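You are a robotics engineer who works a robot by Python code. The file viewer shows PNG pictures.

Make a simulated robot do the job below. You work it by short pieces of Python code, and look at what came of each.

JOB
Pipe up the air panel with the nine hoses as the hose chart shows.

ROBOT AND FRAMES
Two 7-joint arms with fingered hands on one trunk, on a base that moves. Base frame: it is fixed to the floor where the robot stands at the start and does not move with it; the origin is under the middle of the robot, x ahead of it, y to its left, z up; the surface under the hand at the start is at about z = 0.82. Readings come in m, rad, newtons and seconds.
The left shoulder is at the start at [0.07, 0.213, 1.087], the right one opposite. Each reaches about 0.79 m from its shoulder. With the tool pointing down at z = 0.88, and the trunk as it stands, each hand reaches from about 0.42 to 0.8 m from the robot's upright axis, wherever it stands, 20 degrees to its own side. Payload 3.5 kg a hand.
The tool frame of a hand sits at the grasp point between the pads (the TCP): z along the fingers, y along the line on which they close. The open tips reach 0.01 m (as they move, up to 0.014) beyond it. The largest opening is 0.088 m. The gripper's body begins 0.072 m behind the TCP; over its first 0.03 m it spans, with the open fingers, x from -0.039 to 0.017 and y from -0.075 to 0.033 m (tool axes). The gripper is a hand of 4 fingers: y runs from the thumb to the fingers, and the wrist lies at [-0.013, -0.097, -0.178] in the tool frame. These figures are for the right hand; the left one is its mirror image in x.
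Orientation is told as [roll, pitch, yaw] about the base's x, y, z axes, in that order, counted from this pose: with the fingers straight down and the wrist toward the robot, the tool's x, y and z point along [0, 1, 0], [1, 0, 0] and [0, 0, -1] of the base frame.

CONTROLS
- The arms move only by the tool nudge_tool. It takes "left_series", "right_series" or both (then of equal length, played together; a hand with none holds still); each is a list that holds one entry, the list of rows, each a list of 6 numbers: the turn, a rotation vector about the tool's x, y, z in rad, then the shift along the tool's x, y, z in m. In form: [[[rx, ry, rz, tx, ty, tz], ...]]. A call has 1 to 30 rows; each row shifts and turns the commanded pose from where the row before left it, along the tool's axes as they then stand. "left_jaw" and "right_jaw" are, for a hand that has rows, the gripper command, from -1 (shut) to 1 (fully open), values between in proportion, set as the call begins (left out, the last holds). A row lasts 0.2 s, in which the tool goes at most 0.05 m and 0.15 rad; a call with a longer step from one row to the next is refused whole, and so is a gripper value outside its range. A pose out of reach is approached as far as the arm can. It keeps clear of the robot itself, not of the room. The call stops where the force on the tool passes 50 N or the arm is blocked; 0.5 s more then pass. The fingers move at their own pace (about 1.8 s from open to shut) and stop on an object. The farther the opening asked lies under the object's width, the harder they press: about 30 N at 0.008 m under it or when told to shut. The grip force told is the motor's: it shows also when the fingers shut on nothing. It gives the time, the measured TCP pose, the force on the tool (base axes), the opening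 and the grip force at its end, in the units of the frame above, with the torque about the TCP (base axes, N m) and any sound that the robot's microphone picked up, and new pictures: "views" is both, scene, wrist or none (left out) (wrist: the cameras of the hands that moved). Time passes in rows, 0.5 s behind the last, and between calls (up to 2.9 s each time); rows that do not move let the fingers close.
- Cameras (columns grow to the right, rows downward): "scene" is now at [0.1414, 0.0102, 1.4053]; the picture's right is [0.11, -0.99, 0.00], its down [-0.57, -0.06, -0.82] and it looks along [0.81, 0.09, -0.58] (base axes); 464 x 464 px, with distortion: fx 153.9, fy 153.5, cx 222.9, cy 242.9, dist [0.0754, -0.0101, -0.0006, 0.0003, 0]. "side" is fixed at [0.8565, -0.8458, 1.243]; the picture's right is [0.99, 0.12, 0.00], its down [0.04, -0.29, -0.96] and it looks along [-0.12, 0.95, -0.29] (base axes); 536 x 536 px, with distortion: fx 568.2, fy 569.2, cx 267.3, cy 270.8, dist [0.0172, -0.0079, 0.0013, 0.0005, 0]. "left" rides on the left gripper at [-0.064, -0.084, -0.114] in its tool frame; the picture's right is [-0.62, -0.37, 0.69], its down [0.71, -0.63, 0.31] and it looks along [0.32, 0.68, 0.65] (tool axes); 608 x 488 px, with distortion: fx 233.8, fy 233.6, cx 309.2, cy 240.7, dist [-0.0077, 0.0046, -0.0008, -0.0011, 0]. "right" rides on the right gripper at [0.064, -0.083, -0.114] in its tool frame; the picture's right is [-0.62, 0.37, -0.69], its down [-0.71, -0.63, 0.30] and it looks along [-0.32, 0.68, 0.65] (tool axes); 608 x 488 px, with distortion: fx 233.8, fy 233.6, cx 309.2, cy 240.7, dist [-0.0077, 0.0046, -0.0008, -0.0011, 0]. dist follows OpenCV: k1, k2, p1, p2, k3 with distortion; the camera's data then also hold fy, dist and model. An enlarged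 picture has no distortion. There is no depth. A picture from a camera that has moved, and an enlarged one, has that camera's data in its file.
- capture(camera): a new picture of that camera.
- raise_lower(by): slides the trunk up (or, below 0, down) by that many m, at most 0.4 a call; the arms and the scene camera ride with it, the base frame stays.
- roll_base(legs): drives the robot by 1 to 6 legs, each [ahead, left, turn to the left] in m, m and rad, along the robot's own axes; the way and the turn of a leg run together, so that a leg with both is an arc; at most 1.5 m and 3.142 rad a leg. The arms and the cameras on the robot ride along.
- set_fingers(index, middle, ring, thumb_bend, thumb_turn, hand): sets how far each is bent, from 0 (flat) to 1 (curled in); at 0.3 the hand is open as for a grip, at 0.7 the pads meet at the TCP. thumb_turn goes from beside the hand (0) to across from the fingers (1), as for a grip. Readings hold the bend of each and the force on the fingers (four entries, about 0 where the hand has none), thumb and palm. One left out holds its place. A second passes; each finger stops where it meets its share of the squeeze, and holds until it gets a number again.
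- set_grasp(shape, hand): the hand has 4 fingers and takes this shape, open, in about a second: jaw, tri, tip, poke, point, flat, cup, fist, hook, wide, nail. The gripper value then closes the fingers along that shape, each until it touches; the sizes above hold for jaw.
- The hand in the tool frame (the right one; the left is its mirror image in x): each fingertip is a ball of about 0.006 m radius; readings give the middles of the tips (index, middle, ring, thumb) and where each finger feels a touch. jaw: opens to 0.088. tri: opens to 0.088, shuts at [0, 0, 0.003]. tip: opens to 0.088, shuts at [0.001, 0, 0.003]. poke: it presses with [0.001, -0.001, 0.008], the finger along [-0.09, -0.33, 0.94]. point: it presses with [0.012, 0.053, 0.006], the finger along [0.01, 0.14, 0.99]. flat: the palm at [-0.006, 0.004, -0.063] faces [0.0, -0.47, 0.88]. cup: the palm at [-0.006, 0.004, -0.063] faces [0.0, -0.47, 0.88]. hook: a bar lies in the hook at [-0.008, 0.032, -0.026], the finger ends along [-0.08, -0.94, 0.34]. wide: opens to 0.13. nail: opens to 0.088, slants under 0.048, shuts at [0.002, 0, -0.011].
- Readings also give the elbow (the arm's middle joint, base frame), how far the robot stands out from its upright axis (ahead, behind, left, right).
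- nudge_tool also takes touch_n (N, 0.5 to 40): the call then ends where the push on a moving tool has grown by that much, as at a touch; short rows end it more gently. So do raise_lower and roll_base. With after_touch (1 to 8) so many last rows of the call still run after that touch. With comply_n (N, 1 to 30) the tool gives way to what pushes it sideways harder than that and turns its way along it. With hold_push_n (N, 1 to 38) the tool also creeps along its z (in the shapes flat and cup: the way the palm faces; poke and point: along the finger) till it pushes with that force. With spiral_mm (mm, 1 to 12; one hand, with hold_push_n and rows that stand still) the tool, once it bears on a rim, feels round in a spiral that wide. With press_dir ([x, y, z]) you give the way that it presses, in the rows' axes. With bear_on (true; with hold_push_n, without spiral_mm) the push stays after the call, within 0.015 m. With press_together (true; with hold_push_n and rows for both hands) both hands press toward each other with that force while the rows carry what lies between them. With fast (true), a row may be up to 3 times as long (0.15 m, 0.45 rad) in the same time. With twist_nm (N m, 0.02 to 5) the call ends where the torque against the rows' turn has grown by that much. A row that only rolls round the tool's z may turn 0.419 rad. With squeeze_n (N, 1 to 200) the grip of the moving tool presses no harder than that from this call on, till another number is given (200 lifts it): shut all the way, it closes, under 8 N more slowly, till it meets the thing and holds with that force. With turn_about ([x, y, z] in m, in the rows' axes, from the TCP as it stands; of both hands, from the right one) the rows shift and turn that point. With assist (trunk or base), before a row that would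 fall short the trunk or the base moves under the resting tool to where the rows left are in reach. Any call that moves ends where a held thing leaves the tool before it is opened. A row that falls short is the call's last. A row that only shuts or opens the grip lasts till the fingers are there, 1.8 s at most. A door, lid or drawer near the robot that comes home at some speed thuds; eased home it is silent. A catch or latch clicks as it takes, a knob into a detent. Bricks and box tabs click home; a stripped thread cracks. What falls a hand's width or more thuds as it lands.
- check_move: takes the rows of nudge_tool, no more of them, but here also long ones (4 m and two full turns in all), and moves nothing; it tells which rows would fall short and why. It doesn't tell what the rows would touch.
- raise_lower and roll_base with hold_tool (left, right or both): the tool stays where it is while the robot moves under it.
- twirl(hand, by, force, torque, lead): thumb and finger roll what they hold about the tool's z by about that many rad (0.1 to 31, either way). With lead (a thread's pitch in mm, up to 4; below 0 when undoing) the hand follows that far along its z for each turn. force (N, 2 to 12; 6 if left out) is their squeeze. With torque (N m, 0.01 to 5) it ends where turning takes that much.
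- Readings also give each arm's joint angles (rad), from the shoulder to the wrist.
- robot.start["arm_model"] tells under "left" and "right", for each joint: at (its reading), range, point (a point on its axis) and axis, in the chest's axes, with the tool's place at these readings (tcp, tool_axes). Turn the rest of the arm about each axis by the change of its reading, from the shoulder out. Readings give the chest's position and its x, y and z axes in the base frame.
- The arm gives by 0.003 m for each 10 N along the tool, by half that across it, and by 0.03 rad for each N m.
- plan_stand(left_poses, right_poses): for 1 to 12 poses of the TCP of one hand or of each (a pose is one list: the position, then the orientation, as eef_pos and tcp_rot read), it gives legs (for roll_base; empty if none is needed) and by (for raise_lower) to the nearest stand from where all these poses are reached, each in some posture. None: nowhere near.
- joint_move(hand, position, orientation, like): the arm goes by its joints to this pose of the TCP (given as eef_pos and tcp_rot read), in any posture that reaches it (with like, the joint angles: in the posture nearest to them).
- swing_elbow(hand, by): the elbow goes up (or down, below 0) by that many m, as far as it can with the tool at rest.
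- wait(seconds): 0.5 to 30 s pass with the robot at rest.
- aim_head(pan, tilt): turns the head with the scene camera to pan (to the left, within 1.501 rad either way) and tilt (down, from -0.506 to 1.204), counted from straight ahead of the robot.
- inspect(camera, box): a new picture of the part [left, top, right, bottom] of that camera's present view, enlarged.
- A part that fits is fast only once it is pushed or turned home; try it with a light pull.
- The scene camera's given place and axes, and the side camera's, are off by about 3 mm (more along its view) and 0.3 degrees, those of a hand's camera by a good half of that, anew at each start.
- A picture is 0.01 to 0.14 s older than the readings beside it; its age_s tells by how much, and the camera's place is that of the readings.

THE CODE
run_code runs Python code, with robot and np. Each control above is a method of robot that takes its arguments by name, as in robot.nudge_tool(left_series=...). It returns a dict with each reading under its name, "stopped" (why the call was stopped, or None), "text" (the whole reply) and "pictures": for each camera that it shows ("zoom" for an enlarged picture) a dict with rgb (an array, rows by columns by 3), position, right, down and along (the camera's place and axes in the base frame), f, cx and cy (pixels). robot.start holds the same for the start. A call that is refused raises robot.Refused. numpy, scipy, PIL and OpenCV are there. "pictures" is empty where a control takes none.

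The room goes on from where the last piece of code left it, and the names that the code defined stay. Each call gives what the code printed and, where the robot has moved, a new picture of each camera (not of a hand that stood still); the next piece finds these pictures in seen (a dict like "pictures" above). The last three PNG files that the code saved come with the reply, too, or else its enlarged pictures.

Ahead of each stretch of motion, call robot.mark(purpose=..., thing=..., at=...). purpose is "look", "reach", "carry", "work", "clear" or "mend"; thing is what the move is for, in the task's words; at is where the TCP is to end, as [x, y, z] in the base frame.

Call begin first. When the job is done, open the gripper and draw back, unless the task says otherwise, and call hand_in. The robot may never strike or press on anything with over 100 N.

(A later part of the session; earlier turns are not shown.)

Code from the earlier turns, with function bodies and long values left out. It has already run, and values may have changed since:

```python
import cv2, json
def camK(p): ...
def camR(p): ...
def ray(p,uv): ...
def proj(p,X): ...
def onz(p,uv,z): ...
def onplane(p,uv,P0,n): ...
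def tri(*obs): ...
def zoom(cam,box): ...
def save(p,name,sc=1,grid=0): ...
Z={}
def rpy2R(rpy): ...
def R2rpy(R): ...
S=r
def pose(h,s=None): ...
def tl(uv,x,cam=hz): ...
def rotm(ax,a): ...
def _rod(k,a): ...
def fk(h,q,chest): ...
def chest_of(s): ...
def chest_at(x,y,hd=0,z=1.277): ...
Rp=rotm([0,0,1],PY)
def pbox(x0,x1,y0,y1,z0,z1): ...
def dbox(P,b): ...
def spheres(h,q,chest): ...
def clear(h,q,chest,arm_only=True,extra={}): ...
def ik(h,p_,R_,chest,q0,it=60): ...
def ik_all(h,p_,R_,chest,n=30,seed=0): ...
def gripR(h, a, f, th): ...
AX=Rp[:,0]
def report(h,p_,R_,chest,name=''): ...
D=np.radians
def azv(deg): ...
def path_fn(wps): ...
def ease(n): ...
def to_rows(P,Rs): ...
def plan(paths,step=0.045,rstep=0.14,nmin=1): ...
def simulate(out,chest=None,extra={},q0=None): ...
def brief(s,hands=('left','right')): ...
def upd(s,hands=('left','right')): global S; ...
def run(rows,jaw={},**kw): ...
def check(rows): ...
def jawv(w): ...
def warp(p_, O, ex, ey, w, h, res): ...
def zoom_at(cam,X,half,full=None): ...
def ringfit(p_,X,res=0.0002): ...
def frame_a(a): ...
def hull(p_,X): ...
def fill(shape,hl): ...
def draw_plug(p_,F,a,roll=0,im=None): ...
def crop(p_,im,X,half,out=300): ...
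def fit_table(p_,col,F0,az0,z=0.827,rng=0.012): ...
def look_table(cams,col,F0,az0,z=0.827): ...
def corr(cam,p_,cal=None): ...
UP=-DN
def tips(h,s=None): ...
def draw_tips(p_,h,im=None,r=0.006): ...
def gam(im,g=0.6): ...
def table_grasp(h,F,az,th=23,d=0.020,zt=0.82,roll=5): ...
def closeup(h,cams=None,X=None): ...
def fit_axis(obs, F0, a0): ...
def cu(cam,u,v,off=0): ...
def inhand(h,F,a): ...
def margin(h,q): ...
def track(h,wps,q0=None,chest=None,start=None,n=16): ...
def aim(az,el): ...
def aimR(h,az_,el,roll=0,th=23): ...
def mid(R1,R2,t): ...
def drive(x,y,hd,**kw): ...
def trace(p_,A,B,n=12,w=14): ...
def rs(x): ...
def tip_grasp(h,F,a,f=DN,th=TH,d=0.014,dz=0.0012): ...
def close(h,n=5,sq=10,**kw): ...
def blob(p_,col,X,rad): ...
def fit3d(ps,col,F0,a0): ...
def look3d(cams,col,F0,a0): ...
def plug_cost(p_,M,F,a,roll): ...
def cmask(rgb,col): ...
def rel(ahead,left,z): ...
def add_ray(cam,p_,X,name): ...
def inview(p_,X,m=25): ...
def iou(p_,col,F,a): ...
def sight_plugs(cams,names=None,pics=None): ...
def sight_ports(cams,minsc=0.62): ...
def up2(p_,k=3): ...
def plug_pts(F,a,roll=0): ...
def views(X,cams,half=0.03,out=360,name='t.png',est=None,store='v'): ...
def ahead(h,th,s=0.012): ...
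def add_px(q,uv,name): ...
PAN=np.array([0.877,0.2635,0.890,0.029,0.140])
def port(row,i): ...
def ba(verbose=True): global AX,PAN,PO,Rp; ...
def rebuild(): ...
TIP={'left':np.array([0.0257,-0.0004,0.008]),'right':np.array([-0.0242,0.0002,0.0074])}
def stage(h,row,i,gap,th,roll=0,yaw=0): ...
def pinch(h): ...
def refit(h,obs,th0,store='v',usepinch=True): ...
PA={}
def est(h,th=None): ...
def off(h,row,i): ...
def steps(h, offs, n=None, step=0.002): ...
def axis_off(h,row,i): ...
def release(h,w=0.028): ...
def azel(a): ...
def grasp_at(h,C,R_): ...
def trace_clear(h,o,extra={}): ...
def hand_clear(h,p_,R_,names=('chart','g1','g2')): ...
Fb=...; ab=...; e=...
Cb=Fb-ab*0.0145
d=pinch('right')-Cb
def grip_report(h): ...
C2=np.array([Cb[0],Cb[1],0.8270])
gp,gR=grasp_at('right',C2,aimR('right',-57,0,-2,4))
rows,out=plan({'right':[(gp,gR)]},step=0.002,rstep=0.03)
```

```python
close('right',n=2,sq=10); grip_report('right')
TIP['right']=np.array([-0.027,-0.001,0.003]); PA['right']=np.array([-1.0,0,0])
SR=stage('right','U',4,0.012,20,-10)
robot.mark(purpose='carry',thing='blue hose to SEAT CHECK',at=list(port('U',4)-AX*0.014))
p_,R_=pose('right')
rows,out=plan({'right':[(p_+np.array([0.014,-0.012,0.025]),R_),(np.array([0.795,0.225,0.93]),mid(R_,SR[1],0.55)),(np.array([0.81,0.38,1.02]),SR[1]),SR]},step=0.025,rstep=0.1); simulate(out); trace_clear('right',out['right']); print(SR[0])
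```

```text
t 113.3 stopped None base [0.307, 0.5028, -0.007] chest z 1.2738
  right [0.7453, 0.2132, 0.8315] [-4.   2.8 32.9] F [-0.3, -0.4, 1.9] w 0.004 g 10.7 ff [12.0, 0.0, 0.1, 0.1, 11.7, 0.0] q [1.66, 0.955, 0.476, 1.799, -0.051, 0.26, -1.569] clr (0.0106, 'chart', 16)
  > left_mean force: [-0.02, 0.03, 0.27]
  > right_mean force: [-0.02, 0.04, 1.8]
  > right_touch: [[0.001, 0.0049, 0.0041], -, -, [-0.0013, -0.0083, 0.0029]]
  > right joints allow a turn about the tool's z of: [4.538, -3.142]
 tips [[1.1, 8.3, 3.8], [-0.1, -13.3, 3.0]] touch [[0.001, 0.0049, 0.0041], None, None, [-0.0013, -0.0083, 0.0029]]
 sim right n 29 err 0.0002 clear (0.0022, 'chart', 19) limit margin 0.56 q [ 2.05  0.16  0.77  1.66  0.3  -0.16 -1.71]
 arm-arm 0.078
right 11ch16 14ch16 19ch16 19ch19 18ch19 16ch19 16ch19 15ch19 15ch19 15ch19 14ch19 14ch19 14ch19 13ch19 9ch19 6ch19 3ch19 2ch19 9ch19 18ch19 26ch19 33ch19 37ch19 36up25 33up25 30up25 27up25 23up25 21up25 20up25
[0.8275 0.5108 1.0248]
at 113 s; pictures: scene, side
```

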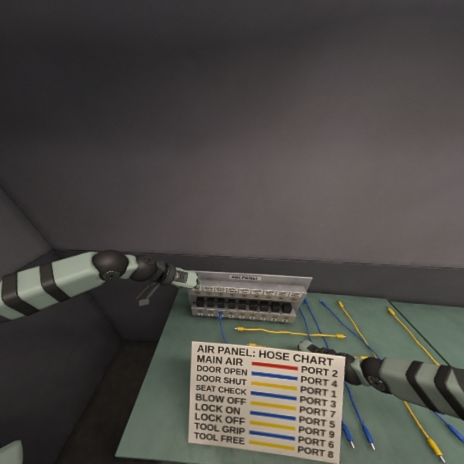

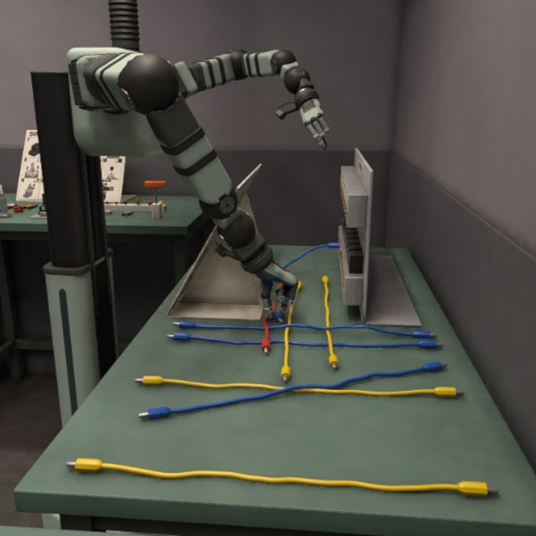

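```python
rows,out=plan({'right':[(p_+np.array([0.016,-0.010,0.025]),R_),(np.array([0.812,0.225,0.925]),mid(R_,SR[1],0.65)),(np.array([0.824,0.37,1.01]),SR[1]),SR]},step=0.025,rstep=0.1); trace_clear('right',out['right'])
run(rows); grip_report('right'); print((pose('right')[0]-SR[0])*1000)
_=views(port('U',4)-AX*0.022,['side','left','right','scene'],half=0.036,est=est('right'))
```

```text
right 11ch16 14ch16 18ch16 22ch16 22ch19 22ch19 23ch19 24ch19 26ch19 28ch19 29ch19 31ch19 33ch19 34ch19 35ch19 33up23 31ch19 27ch19 24ch19 22ch19 25ch19 28up25 27up25 27up25 26up25 24up25 23up25 22up25 21up25 20up25 20up25 20up25
t 117.1 stopped None base [0.307, 0.5028, -0.007] chest z 1.2738
  right [0.8144, 0.2347, 0.9385] [-16.4   6.2  75.1] F [0.2, 0.5, -0.7] w 0.0038 g 10.1 ff [11.2, 0.1, 0.0, 0.0, 11.2, 0.0] q [2.033, 0.791, 0.379, 1.737, 0.082, -0.195, -2.042] clr (0.0597, 'chart', 16)
  > right_touch: [[0.0005, 0.0048, 0.0036], -, -, [-0.001, -0.0089, 0.0027]]
  > right joints allow a turn about the tool's z of: [1.571, -2.094]
t 121.2 stopped None base [0.307, 0.5028, -0.007] chest z 1.2756
  right [0.8277, 0.5114, 1.0246] [-20.1  10.1  91.6] F [-1.5, -0.7, 1.0] w 0.0037 g 9.9 ff [11.7, 0.0, 0.1, 0.0, 11.7, 0.0] q [2.08, 0.155, 0.744, 1.681, 0.267, -0.154, -1.688] clr (0.1153, 'plate', 16)
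  > right_touch: [[0.0015, 0.0055, 0.0044], -, -, [-0.0011, -0.0093, 0.0038]]
  > right joints allow a turn about the tool's z of: [1.92, -1.222]
 tips [[1.1, 8.3, 3.8], [-1.3, -12.6, 2.8]] touch [[0.0015, 0.0055, 0.0044], None, None, [-0.0011, -0.0093, 0.0038]]
[ 0.2399  0.6422 -0.2141]
at 122 s; pictures: scene, right, side, t.png
```

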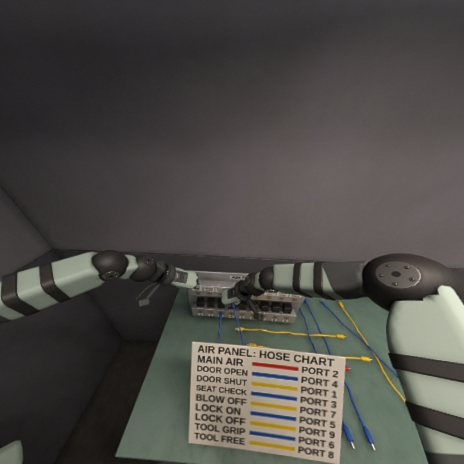

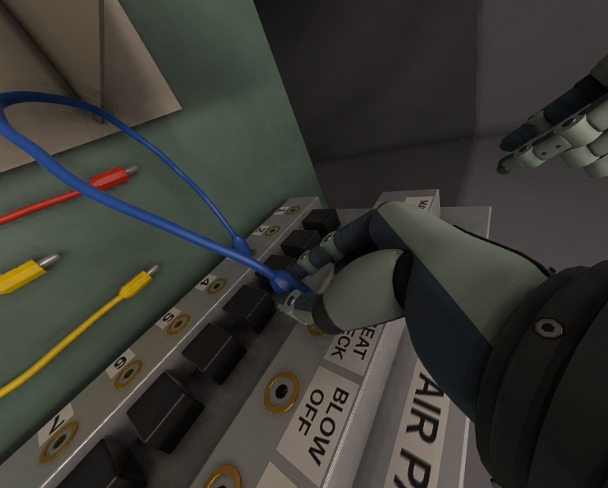

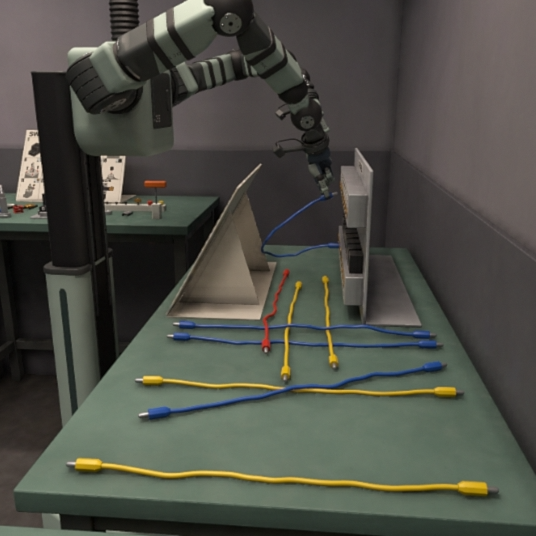

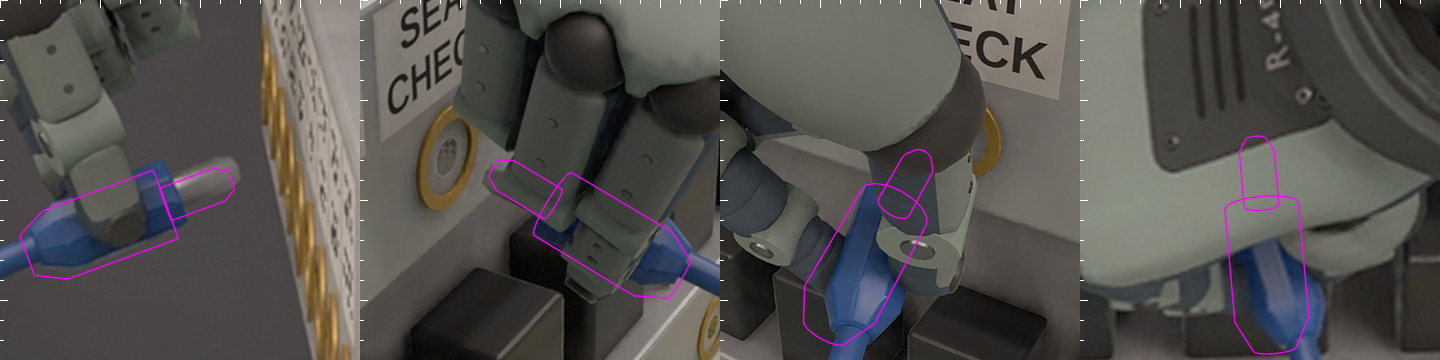

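```python
F,a=refit('right',[('side','t',(238,170)),('side','r',(36,246)),('left','t',(126,173)),('left','r',(328,263)),('right','r',(138,327)),('scene','r',(222,335))],0)
off('right','U',4)
def portview(h,row,i,cams,half=0.02,out=400,back=0.01):
    im=views(port(row,i)-AX*back,cams,half=half,out=out,est=est(h),name=None)
    for k,c_ in enumerate(cams):
        for r0 in (0.004,0.0115):
            C=np.array([port(row,i)+r0*(np.cos(t)*Rp[:,1]+np.sin(t)*UP) for t in np.linspace(0,2*np.pi,30)])
            cv2.polylines(im,[((proj(Z['v_'+c_],C)+[out*k,0])*16).astype(np.int32)],True,(0,255,255),1,cv2.LINE_AA,4)
    save(im,'t.png')
portview('right','U',4,['side','left','right'],half=0.024,back=0.014)
```

```text
right F_tool [-14.6  -0.9   2.1] tip_tool [-28.3   1.8   1.9] theta -1.1  skew 11.2
  resid 2.5 a [0.9074 0.2788 0.3146] pinch: behind front 14.4, off axis [-0.   1.4 -1.2]
tip to port (in, left, up) mm [-10.9   3.6   0.8] plug yaw 15.3 pitch 18.3
at 126 s; pictures: t.png
```

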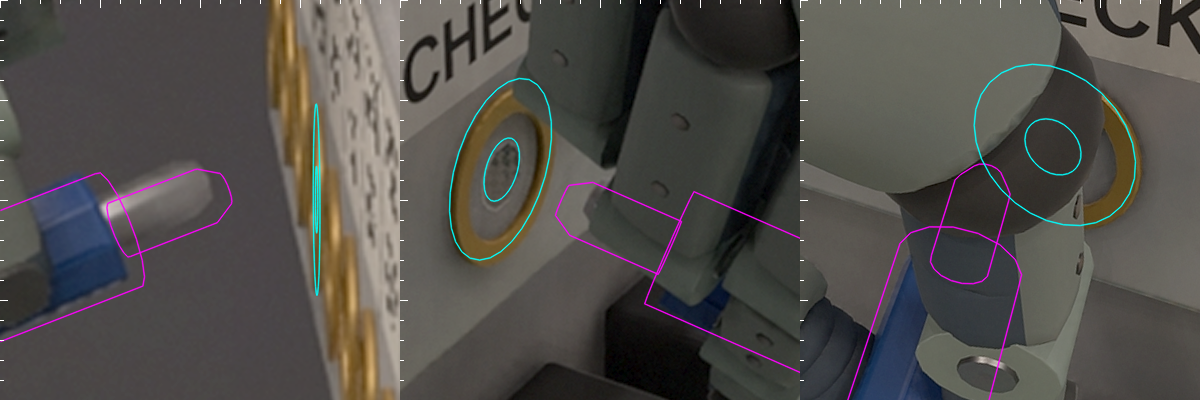

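```python
close('right',n=1,sq=6); grip_report('right')
_=views(port('U',4)-AX*0.022,['side','left','right','scene'],half=0.036,est=est('right'))
```

```text
t 129.8 stopped None base [0.307, 0.5028, -0.007] chest z 1.2756
  right [0.8278, 0.5113, 1.0248] [-20.1  10.1  91.6] F [0.4, 0.6, -0.5] w 0.0028 g 6.9 ff [8.9, 0.0, 0.0, 0.0, 9.0, 0.0] q [2.08, 0.155, 0.744, 1.679, 0.267, -0.154, -1.688] clr (0.1151, 'plate', 16)
  > left_mean force: [0.35, 0.01, 0.09]
  > right_mean force: [0.15, -0.46, -0.13]
  > right_touch: [[0.0018, 0.0054, 0.0038], -, -, [0.0017, -0.0088, 0.0027]]
  > right joints allow a turn about the tool's z of: [1.92, -1.222]
 tips [[1.1, 8.3, 3.8], [0.8, -12.7, 3.5]] touch [[0.0018, 0.0054, 0.0038], None, None, [0.0017, -0.0088, 0.0027]]
at 131 s; pictures: scene, side, t.png
```

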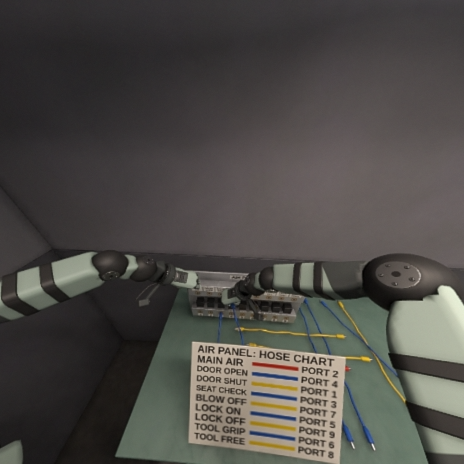

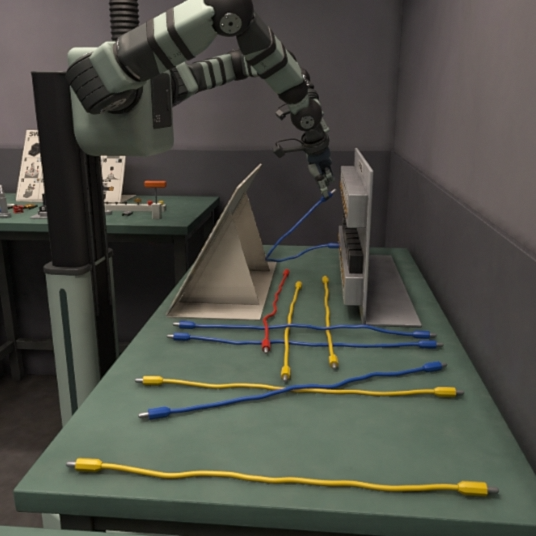

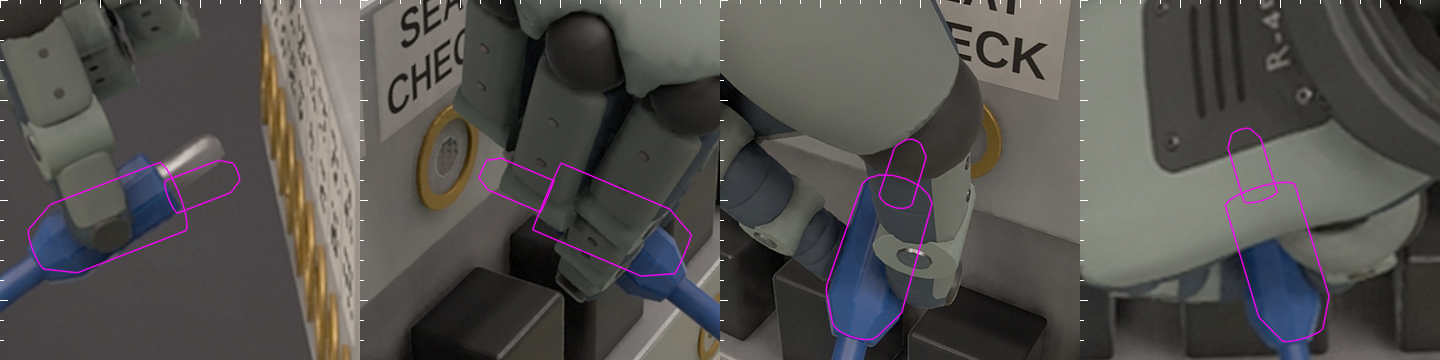

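```python
p_,R_=pose('right'); R2=aimR('right',np.degrees(PAN[3])-6,0,-5,13)
c_=pinch('right'); p2=c_+UP*(-0.003)-R2@(R_.T@(c_-p_))
rows,out=plan({'right':[(p2,R2)]},rstep=0.05); simulate(out)
run(rows,{'right':-1},squeeze_n=13); grip_report('right')
PA['right']=np.array([-np.cos(D(-12)),0.12,np.sin(D(-12))]); PA['right']/=np.linalg.norm(PA['right']); TIP['right']=np.array(S['right_fingertips'])[[0,3]].mean(0)+PA['right']*0.028
_=views(port('U',4)-AX*0.022,['side','left','right'],half=0.03,out=400,est=est('right'))
```

```text
sim right n 5 err 0.0001 clear (0.0115, 'up', 25) limit margin 0.55 q [ 2.02  0.2   0.77  1.61  0.25 -0.23 -1.59]
 arm-arm 0.080
t 135.6 stopped None base [0.307, 0.5028, -0.007] chest z 1.2756
  right [0.8278, 0.5089, 1.0226] [-13.1   4.7  85.9] F [0.2, -0.6, 0.3] w 0.0027 g 13.1 ff [14.6, 0.0, 0.0, 0.0, 14.7, 0.0] q [2.028, 0.211, 0.77, 1.635, 0.248, -0.215, -1.585] clr (0.1014, 'plate', 16)
  > right_touch: [[0.0007, 0.0048, 0.0042], -, -, [-0.0008, -0.0094, 0.0034]]
  > right joints allow a turn about the tool's z of: [2.094, -1.571]
 tips [[1.1, 8.3, 3.8], [-3.4, -11.7, 3.1]] touch [[0.0007, 0.0048, 0.0042], None, None, [-0.0008, -0.0094, 0.0034]]
at 137 s; pictures: scene, right, side, t.png
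```

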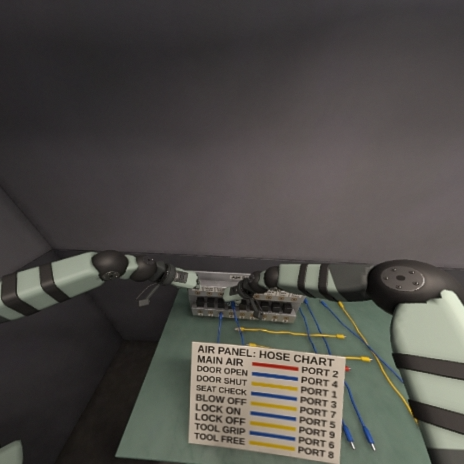

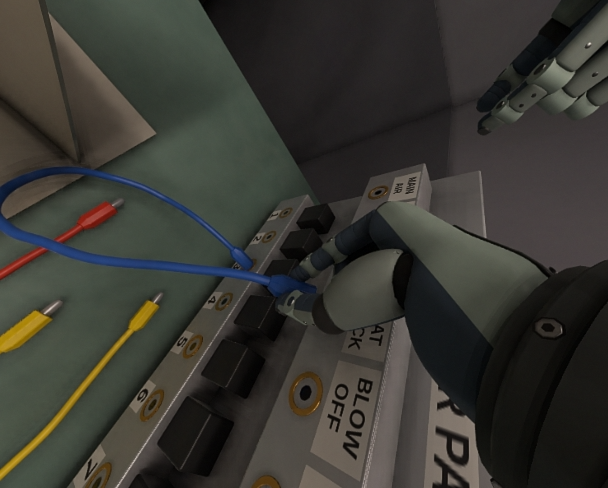

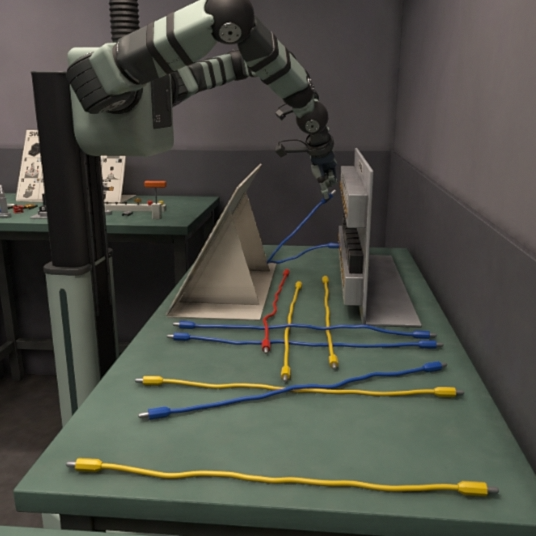

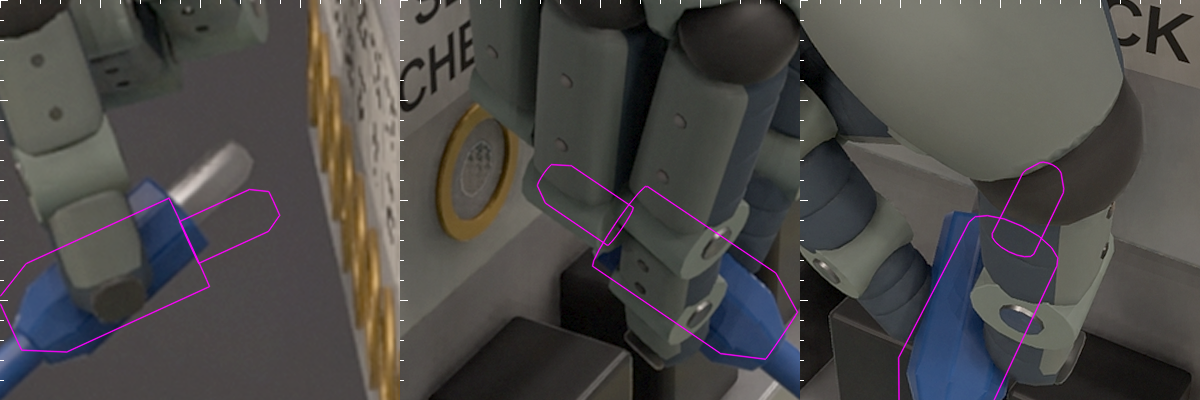

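```python
p_,R_=pose('right')
for P_,th in (([0.825,0.42,0.85],35),([0.83,0.43,0.85],32),([0.82,0.40,0.85],32)):
    LO=(np.array(P_),aimR('right',2,0,0,th))
    rows,out=plan({'right':[(np.array([0.825,0.46,0.95]),mid(R_,LO[1],0.5)),LO]},step=0.025,rstep=0.08); simulate(out); trace_clear('right',out['right'])
```

```text
sim right n 10 err 0.0002 clear (-0.0121, 'chart', 12) limit margin 0.61 q [ 1.55  0.42  0.51  1.58 -0.35  0.16 -2.32]
 arm-arm 0.085
right 12up25 14up25 16up25 20up25 25up25 36up23 36so25 23ch14 5ch13 -6ch12 -12ch12
 sim right n 10 err 0.0002 clear (-0.0001, 'chart', 12) limit margin 0.61 q [ 1.56  0.38  0.54  1.53 -0.29  0.11 -2.25]
 arm-arm 0.085
right 12up25 14up25 16up25 20up25 24up25 33up23 34so25 32ch14 16ch13 5ch12 -0ch12
 sim right n 11 err 0.0002 clear (-0.0104, 'chart', 12) limit margin 0.61 q [ 1.57  0.46  0.5   1.58 -0.32  0.09 -2.3 ]
 arm-arm 0.085
right 12up25 14up25 15up25 18up25 22up25 32up23 37so25 37so25 22ch14 5ch13 -4ch12 -10ch12
at 137 s; pictures: none, as the robot has not moved
```

```python
for P_,th,roll in (([0.832,0.44,0.862],28,-8),([0.832,0.46,0.858],28,-12),([0.835,0.46,0.865],30,-12)):
    LO=(np.array(P_),aimR('right',2,0,roll,th))
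    rows,out=plan({'right':[(np.array([0.828,0.48,0.95]),mid(R_,LO[1],0.5)),LO]},step=0.025,rstep=0.08); simulate(out); trace_clear('right',out['right'])
```

```text
sim right n 10 err 0.0001 clear (0.0124, 'up', 25) limit margin 0.61 q [ 1.67  0.26  0.53  1.55 -0.08  0.12 -2.09]
 arm-arm 0.085
right 12up25 13up25 14up25 16up25 21up25 27up23 29so25 29so25 24lo25 23lo25 23lo25
 sim right n 9 err 0.0001 clear (0.0124, 'up', 25) limit margin 0.56 q [ 1.67  0.16  0.54  1.52  0.01  0.15 -2.02]
 arm-arm 0.085
right 12up25 13up25 15up25 17up25 25up23 30up23 28so25 23lo25 22lo25 22lo25
 sim right n 9 err 0.0001 clear (0.0124, 'up', 25) limit margin 0.57 q [ 1.69  0.17  0.54  1.55  0.    0.18 -2.04]
 arm-arm 0.085
right 12up25 13up25 15up25 17up25 24up25 30up23 29so25 25lo25 21lo25 21lo25
at 137 s; pictures: none, as the robot has not moved
```

```python
LO=(np.array([0.829,0.45,0.858]),aimR('right',2,0,-10,30))
robot.mark(purpose='mend',thing='tipped plug of the blue hose',at=list(LO[0]))
rows,out=plan({'right':[(np.array([0.826,0.48,0.95]),mid(R_,LO[1],0.5)),LO]},step=0.025,rstep=0.08); trace_clear('right',out['right'])
run(rows,{'right':-1},squeeze_n=6); grip_report('right')
_=views(pinch('right'),['side','right'],half=0.036,out=400)
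```

```text
right 12up25 14up25 15up25 18up25 23up25 30up23 32so25 32so25 27lo25 27lo25 26ch13
t 139.2 stopped None base [0.307, 0.5028, -0.007] chest z 1.2732
  right [0.8299, 0.4501, 0.859] [-30.   10.1  92. ] F [0.2, 0.6, -0.6] w 0.0028 g 5.9 ff [7.5, 0.0, 0.1, 0.0, 7.7, 0.0] q [1.674, 0.223, 0.536, 1.583, -0.049, 0.195, -2.084] clr (0.026, 'chart', 13)
  > right_touch: [[-0.0005, 0.0051, 0.0041], -, -, [-0.0004, -0.0082, 0.0038]]
  > right joints allow a turn about the tool's z of: [3.665, -1.571]
 tips [[1.1, 8.3, 3.8], [-0.4, -12.8, 3.7]] touch [[-0.0005, 0.0051, 0.0041], None, None, [-0.0004, -0.0082, 0.0038]]
at 139 s; pictures: scene, right, side, t.png
```

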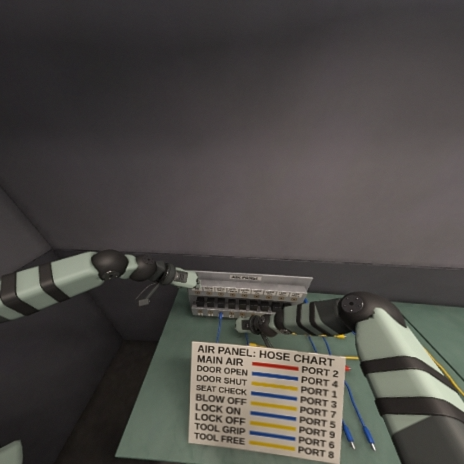

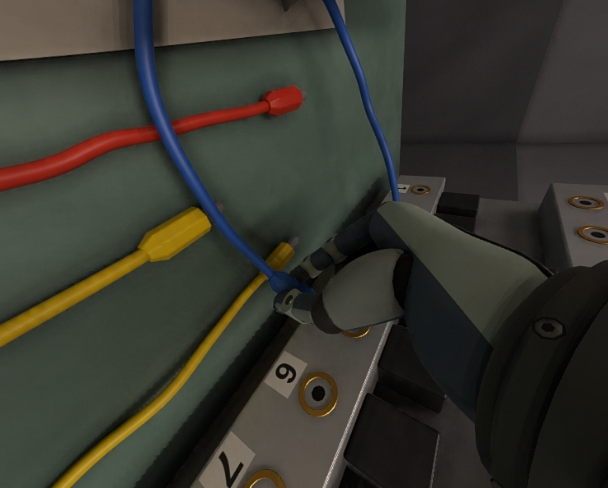

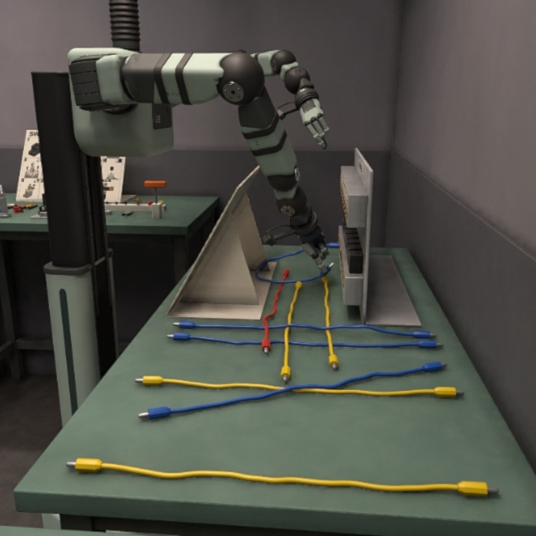

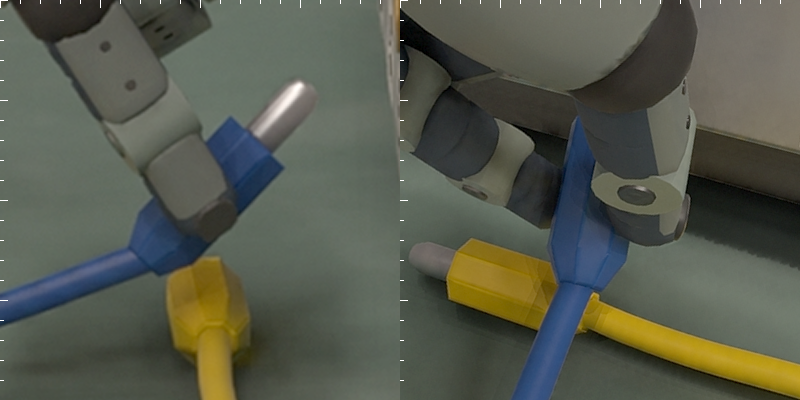

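```python
close('right',n=6,sq=1.5); grip_report('right')
_=views(pinch('right'),['side','right'],half=0.036,out=400)
```

```text
t 140.7 stopped None base [0.307, 0.5028, -0.007] chest z 1.2732
  right [0.8297, 0.4501, 0.859] [-30.   10.1  91.8] F [-0.5, -1.0, -0.6] w 0.0024 g 1.5 ff [1.9, 0.0, 0.0, 0.0, 2.1, 0.0] q [1.674, 0.225, 0.536, 1.585, -0.049, 0.195, -2.084] clr (0.0256, 'chart', 13)
  > left_mean force: [-0.06, -0.08, 0.1]
  > right_mean force: [0.01, 0.15, -0.06]
  > right_touch: [[0.0011, 0.0065, 0.0053], -, -, [-0.0006, -0.0075, 0.0026]]
  > right joints allow a turn about the tool's z of: [3.665, -1.571]
 tips [[0.8, 6.9, 3.6], [-0.4, -12.4, 2.9]] touch [[0.0011, 0.0065, 0.0053], None, None, [-0.0006, -0.0075, 0.0026]]
at 141 s; pictures: scene, side, t.png
```

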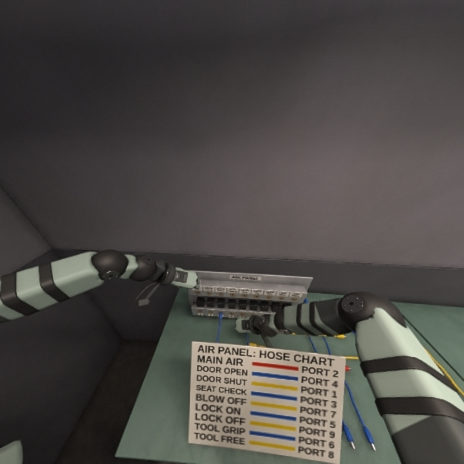

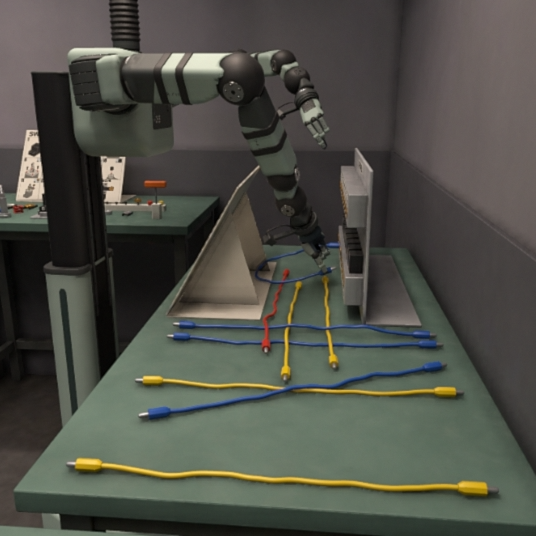

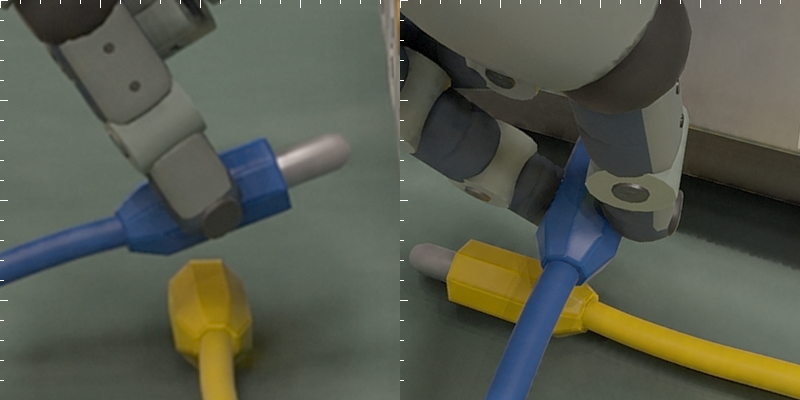

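```python
close('right',n=3,sq=16); grip_report('right')
def settip(h,th,skew=0,L=0.0282):
    a=np.array([np.cos(D(th))*(1 if h=='left' else -1),np.sin(D(skew)),np.sin(D(th))]); PA[h]=a/np.linalg.norm(a); TIP[h]=np.array(S[h+'_fingertips'])[[0,3]].mean(0)+PA[h]*L
settip('right',12,6)
SR=stage('right','U',4,0.008,21,-3,-4); WL=(np.array([0.815,0.66,1.05]),aimR('left',0,0,0,30))
robot.mark(purpose='carry',thing='blue hose to SEAT CHECK',at=list(port('U',4)-AX*0.014))
R_=pose('right')[1]
rows,out=plan({'right':[(np.array([0.826,0.485,0.96]),mid(R_,SR[1],0.6)),SR],'left':[WL]},step=0.025,rstep=0.08); simulate(out)
run(rows); grip_report('right')
_=views(port('U',4)-AX*0.02,['side','left','right'],half=0.03,out=400,est=est('right'))
```

```text
t 143.6 stopped None base [0.307, 0.5028, -0.007] chest z 1.2732
  right [0.8298, 0.4502, 0.859] [-30.   10.1  91.8] F [-0.4, -0.1, -1.0] w 0.0015 g 16.1 ff [15.8, 0.1, 0.0, 0.0, 15.7, 0.0] q [1.674, 0.225, 0.536, 1.585, -0.049, 0.195, -2.084] clr (0.0256, 'chart', 13)
  > left_mean force: [0.18, -0.29, 0.02]
  > right_mean force: [0.2, -0.17, -0.41]
  > right_touch: [[0.0015, 0.0059, 0.0037], -, -, [-0.004, -0.0076, 0.0025]]
  > right joints allow a turn about the tool's z of: [3.665, -1.571]
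 tips [[2.0, 4.6, 3.8], [-5.3, -8.6, 1.7]] touch [[0.0015, 0.0059, 0.0037], None, None, [-0.004, -0.0076, 0.0025]]
 sim right n 10 err 0.0001 clear (0.0187, 'up', 25) limit margin 0.62 q [ 2.05  0.24  0.76  1.73  0.2  -0.06 -1.67]
 sim left n 10 err 0.0002 clear (0.0382, 'up', 25) limit margin 0.50 q [ 1.86  1.03  1.12  1.99  0.52 -0.07 -2.32]
 arm-arm 0.055
t 146.7 stopped None base [0.307, 0.5028, -0.007] chest z 1.2736
  right [0.8265, 0.512, 1.028] [-20.9   3.   87.9] F [0.3, 0.1, 0.1] w 0.0007 g 15.8 ff [15.3, 0.0, 0.1, 0.0, 15.4, 0.1] q [2.051, 0.251, 0.766, 1.751, 0.204, -0.049, -1.679] clr (0.1187, 'plate', 16)
  left [0.8143, 0.6594, 1.0502] [ 30.1  -0.2 -90.2] F [-0.4, -0.2, -0.2] w 0.0281 g 0.1 ff [0.0, 0.0, 0.0, 0.1, 0.0, 0.0] q [1.881, 1.026, 1.096, 2.005, 0.504, -0.059, -2.318] clr (0.1461, 'plate', 16)
  > right_touch: [[0.0011, 0.0068, 0.0046], -, -, [-0.0023, -0.0067, 0.0021]]
  > left joints allow a turn about the tool's z of: [1.745, -2.443]
  > right joints allow a turn about the tool's z of: [1.92, -1.396]
 tips [[1.9, 6.2, 3.2], [-3.6, -9.1, 1.7]] touch [[0.0011, 0.0068, 0.0046], None, None, [-0.0023, -0.0067, 0.0021]]
at 147 s; pictures: scene, right, left, side, t.png
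```

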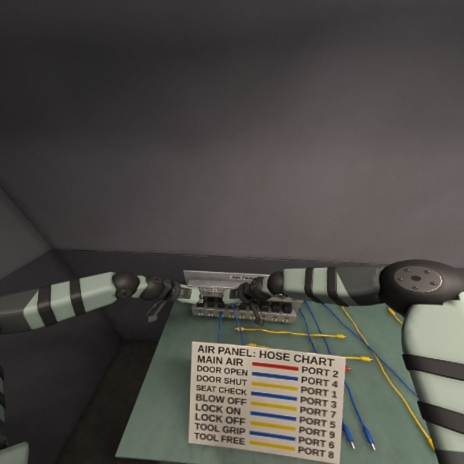

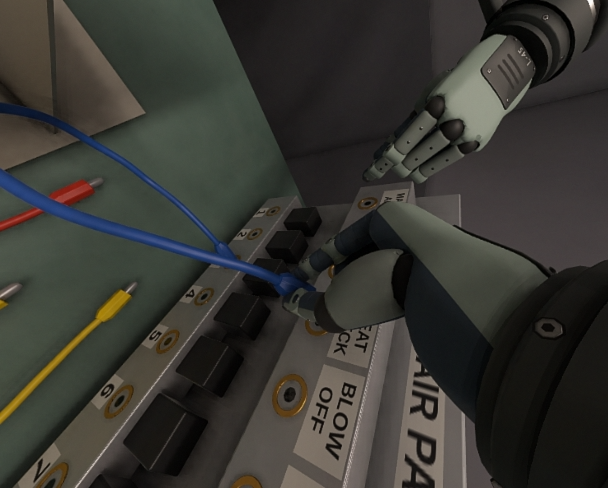

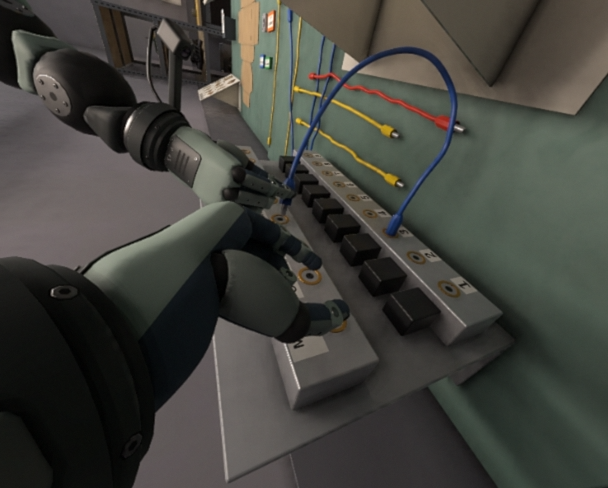

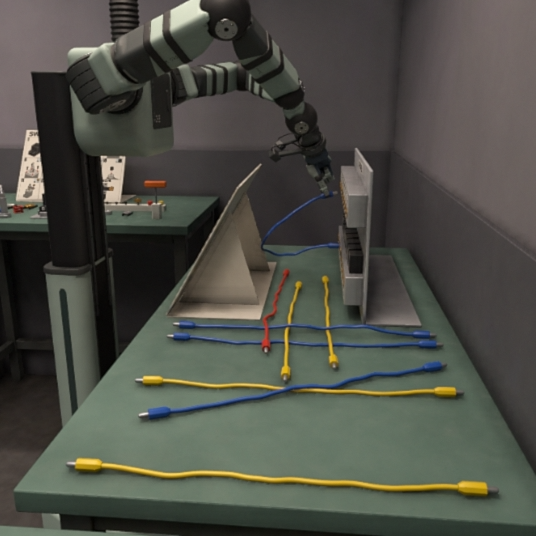

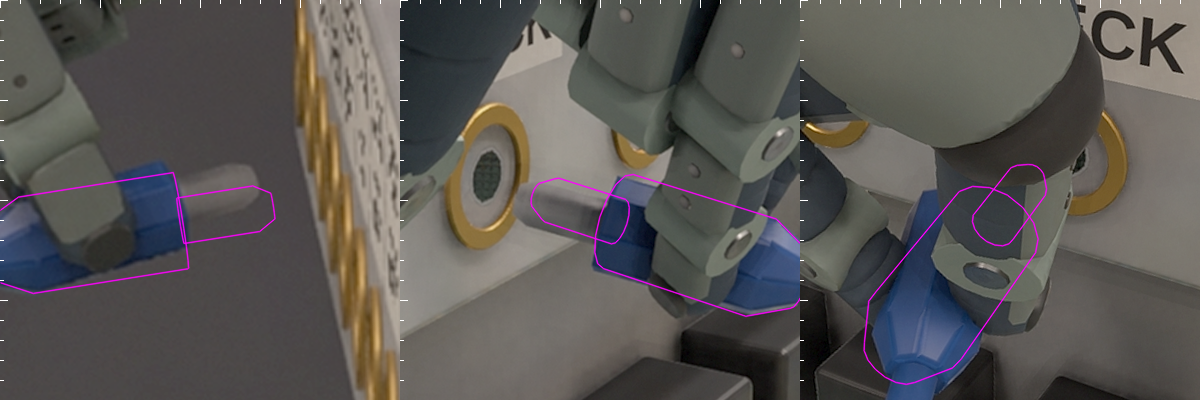

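```python
F,a=refit('right',[('side','t',(257,183)),('side','f',(176,204)),('left','t',(119,204)),('left','f',(208,223)),('right','r',(115,366))],None)
d=off('right','U',4)
Tt=tri((Z['v_side'],(257,183)),(Z['v_left'],(119,204))); print((Rp.T@(Tt[0]-port('U',4))*1000).round(1),Tt[1])
print('hole in left view',proj(Z['v_left'],port('U',4)),'seen (88,176)', axis_off('right','U',4))
```

```text
right F_tool [-14.7   4.3   3.7] tip_tool [-27.5   9.6   5.5] theta 7.9  skew 22.3
  resid 1.0 a [0.9151 0.3568 0.1876] pinch: behind front 15.0, off axis [ 0.2 -0.1 -0.7]
tip to port (in, left, up) mm [-11.1   9.1   0.9] plug yaw 19.5 pitch 10.8
[-11.3   9.3   0.8] [0.0004, 0.0004]
hole in left view [ 87.8422 179.8043] seen (88,176) [-36.9845  -0.0897  -4.3703]
at 147 s; pictures: none, as the robot has not moved
```

```python
def enter(h,row,i,R_,depth=0.0035,fix=(0,0,0),tn=2.5):
    tgt=port(row,i)+Rp@np.array(fix)/1000
    w1=(tgt-AX*0.003-R_@TIP[h],R_); w2=(tgt+AX*depth-R_@TIP[h],R_)
    r1,_=plan({h:[w1]},step=0.004,rstep=0.05)
    n=int(np.ceil((depth+0.003)/0.0018)); r2=to_rows(np.linspace(w1[0],w2[0],n+1),[R_]*(n+1))
    run({h:r1[h]+[[0.0]*6]+r2},touch_n=tn); off(h,row,i); grip_report(h)
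robot.mark(purpose='work',thing='blue hose into SEAT CHECK',at=list(port('U',4)-AX*0.014))
enter('right','U',4,aimR('right',-9,0,-3,24),fix=(0,0,0.3))
_=views(port('U',4)-AX*0.016,['side','left','right'],half=0.03,out=400,est=est('right'))
```

```text
t 149.4 stopped None base [0.307, 0.5028, -0.007] chest z 1.2736
  right [0.8398, 0.5065, 1.0267] [-23.9   2.9  81.2] F [-0.1, -0.1, -0.6] w 0.0012 g 15.8 ff [15.3, 0.0, 0.0, 0.0, 15.7, 0.0] q [2.049, 0.234, 0.763, 1.758, 0.236, 0.072, -1.604] clr (0.1137, 'chart', 16)
  > right_touch: [[0.0015, 0.0064, 0.0041], -, -, [0.003, -0.0073, 0.0025]]
  > right joints allow a turn about the tool's z of: [1.745, -1.571]
tip to port (in, left, up) mm [ 2.5 -0.   1. ] plug yaw 13.2 pitch 13.6
 tips [[1.9, 6.2, 3.2], [3.2, -10.4, 3.0]] touch [[0.0015, 0.0064, 0.0041], None, None, [0.003, -0.0073, 0.0025]]
at 150 s; pictures: scene, right, side, t.png
```

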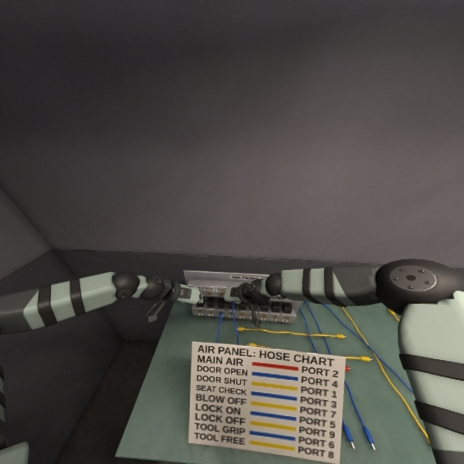

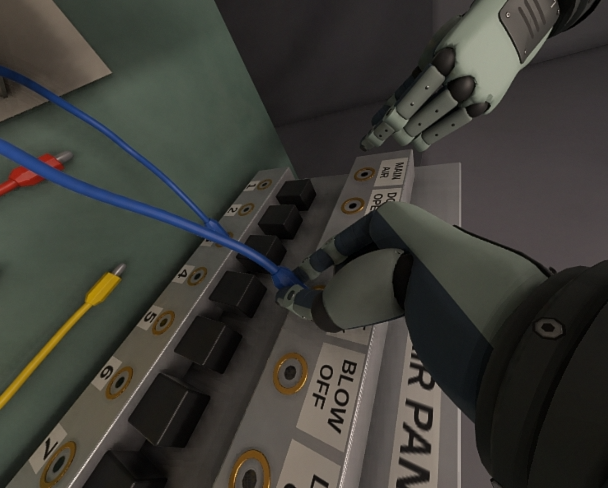

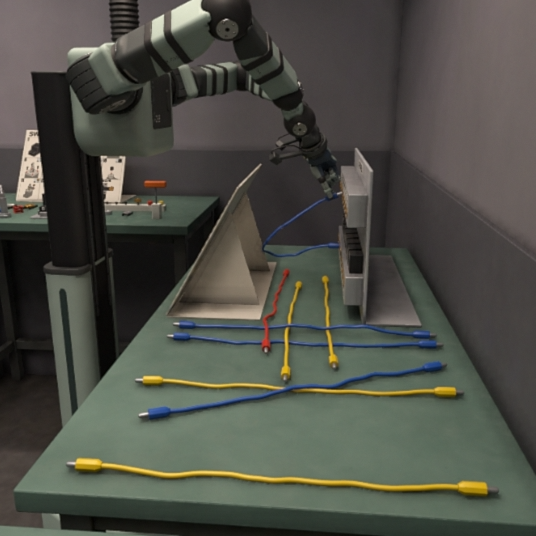

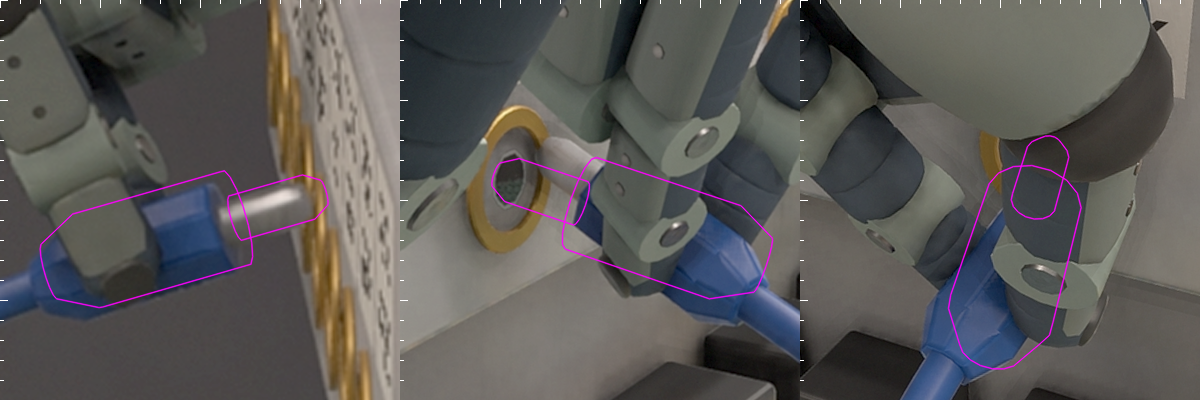

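```python
F,a=refit('right',[('side','t',(306,201)),('side','r',(33,283)),('left','t',(142,152)),('left','r',(352,303)),('right','r',(148,366))],None)
d=off('right','U',4)
```

```text
right F_tool [-13.3  -1.    3.9] tip_tool [-27.3  -0.9   5. ] theta 4.5  skew 0.5
  resid 1.6 a [ 0.9359 -0.1198  0.3311] pinch: behind front 15.9, off axis [-0.  -1.  -0.4]
tip to port (in, left, up) mm [  0.2 -10.2   1.9] plug yaw -9.0 pitch 19.3
at 150 s; pictures: none, as the robot has not moved
```

```python
def own_mask(h,col):
    u=dict(right=292,left=331)[h]; z_=zoom(h,[u-50,278-40,u+50,278+40]); M=cmask(z_['rgb'],col)
    B=fill(M.shape,hull(corr(h,z_),plug_pts(*est(h))[0])); B=cv2.dilate(B,np.ones((61,61),np.uint8)); return M*B,z_
def shift_px(M0,M1):
    c=lambda M:np.array([(M*np.arange(M.shape[1])[None]).sum(),(M*np.arange(M.shape[0])[:,None]).sum()])/M.sum()
    return c(M1)-c(M0), float(np.abs(M1-M0).sum()/M0.sum())
M0,_=own_mask('right','b'); R_=pose('right')[1]
tgt=port('U',4); p_=pose('right')[0]
rows,out=plan({'right':[(p_-AX*0.003+Rp[:,1]*0.002,R_),(tgt-AX*0.003-R_@TIP['right'],R_)]},step=0.004); run(rows); grip_report('right')
M1,_=own_mask('right','b'); sp=shift_px(M0,M1); print(sp); d=off('right','U',4)
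if sp[1]<0.2:
    run(steps('right',[(1.0,-d[1]*1000,-d[2]*1000),(-d[0]*1000+3,0,0)],step=0.0018),touch_n=2.5); off('right','U',4); grip_report('right')
_=views(port('U',4)-AX*0.016,['side','left','right'],half=0.03,out=400,est=est('right'))
```

```text
t 154.4 stopped None base [0.307, 0.5028, -0.007] chest z 1.2736
  right [0.8361, 0.5169, 1.0243] [-23.8   2.9  81.2] F [0.4, 0.6, 0.3] w 0.001 g 16.1 ff [17.5, 0.1, 0.0, 0.0, 17.6, 0.0] q [2.042, 0.206, 0.773, 1.752, 0.244, 0.086, -1.583] clr (0.1104, 'chart', 16)
  > right_touch: [[0.0008, 0.0047, 0.0037], -, -, [0.0103, -0.0045, 0.0021]]
  > right joints allow a turn about the tool's z of: [1.571, -1.396]
 tips [[1.2, 5.4, 4.2], [11.7, -6.9, 0.6]] touch [[0.0008, 0.0047, 0.0037], None, None, [0.0103, -0.0045, 0.0021]]
(array([ -47.4737, -135.3623]), 1.36046302318573)
tip to port (in, left, up) mm [-3.2  0.3 -0.6] plug yaw -9.0 pitch 19.2
at 156 s; pictures: scene, right, side, t.png
```

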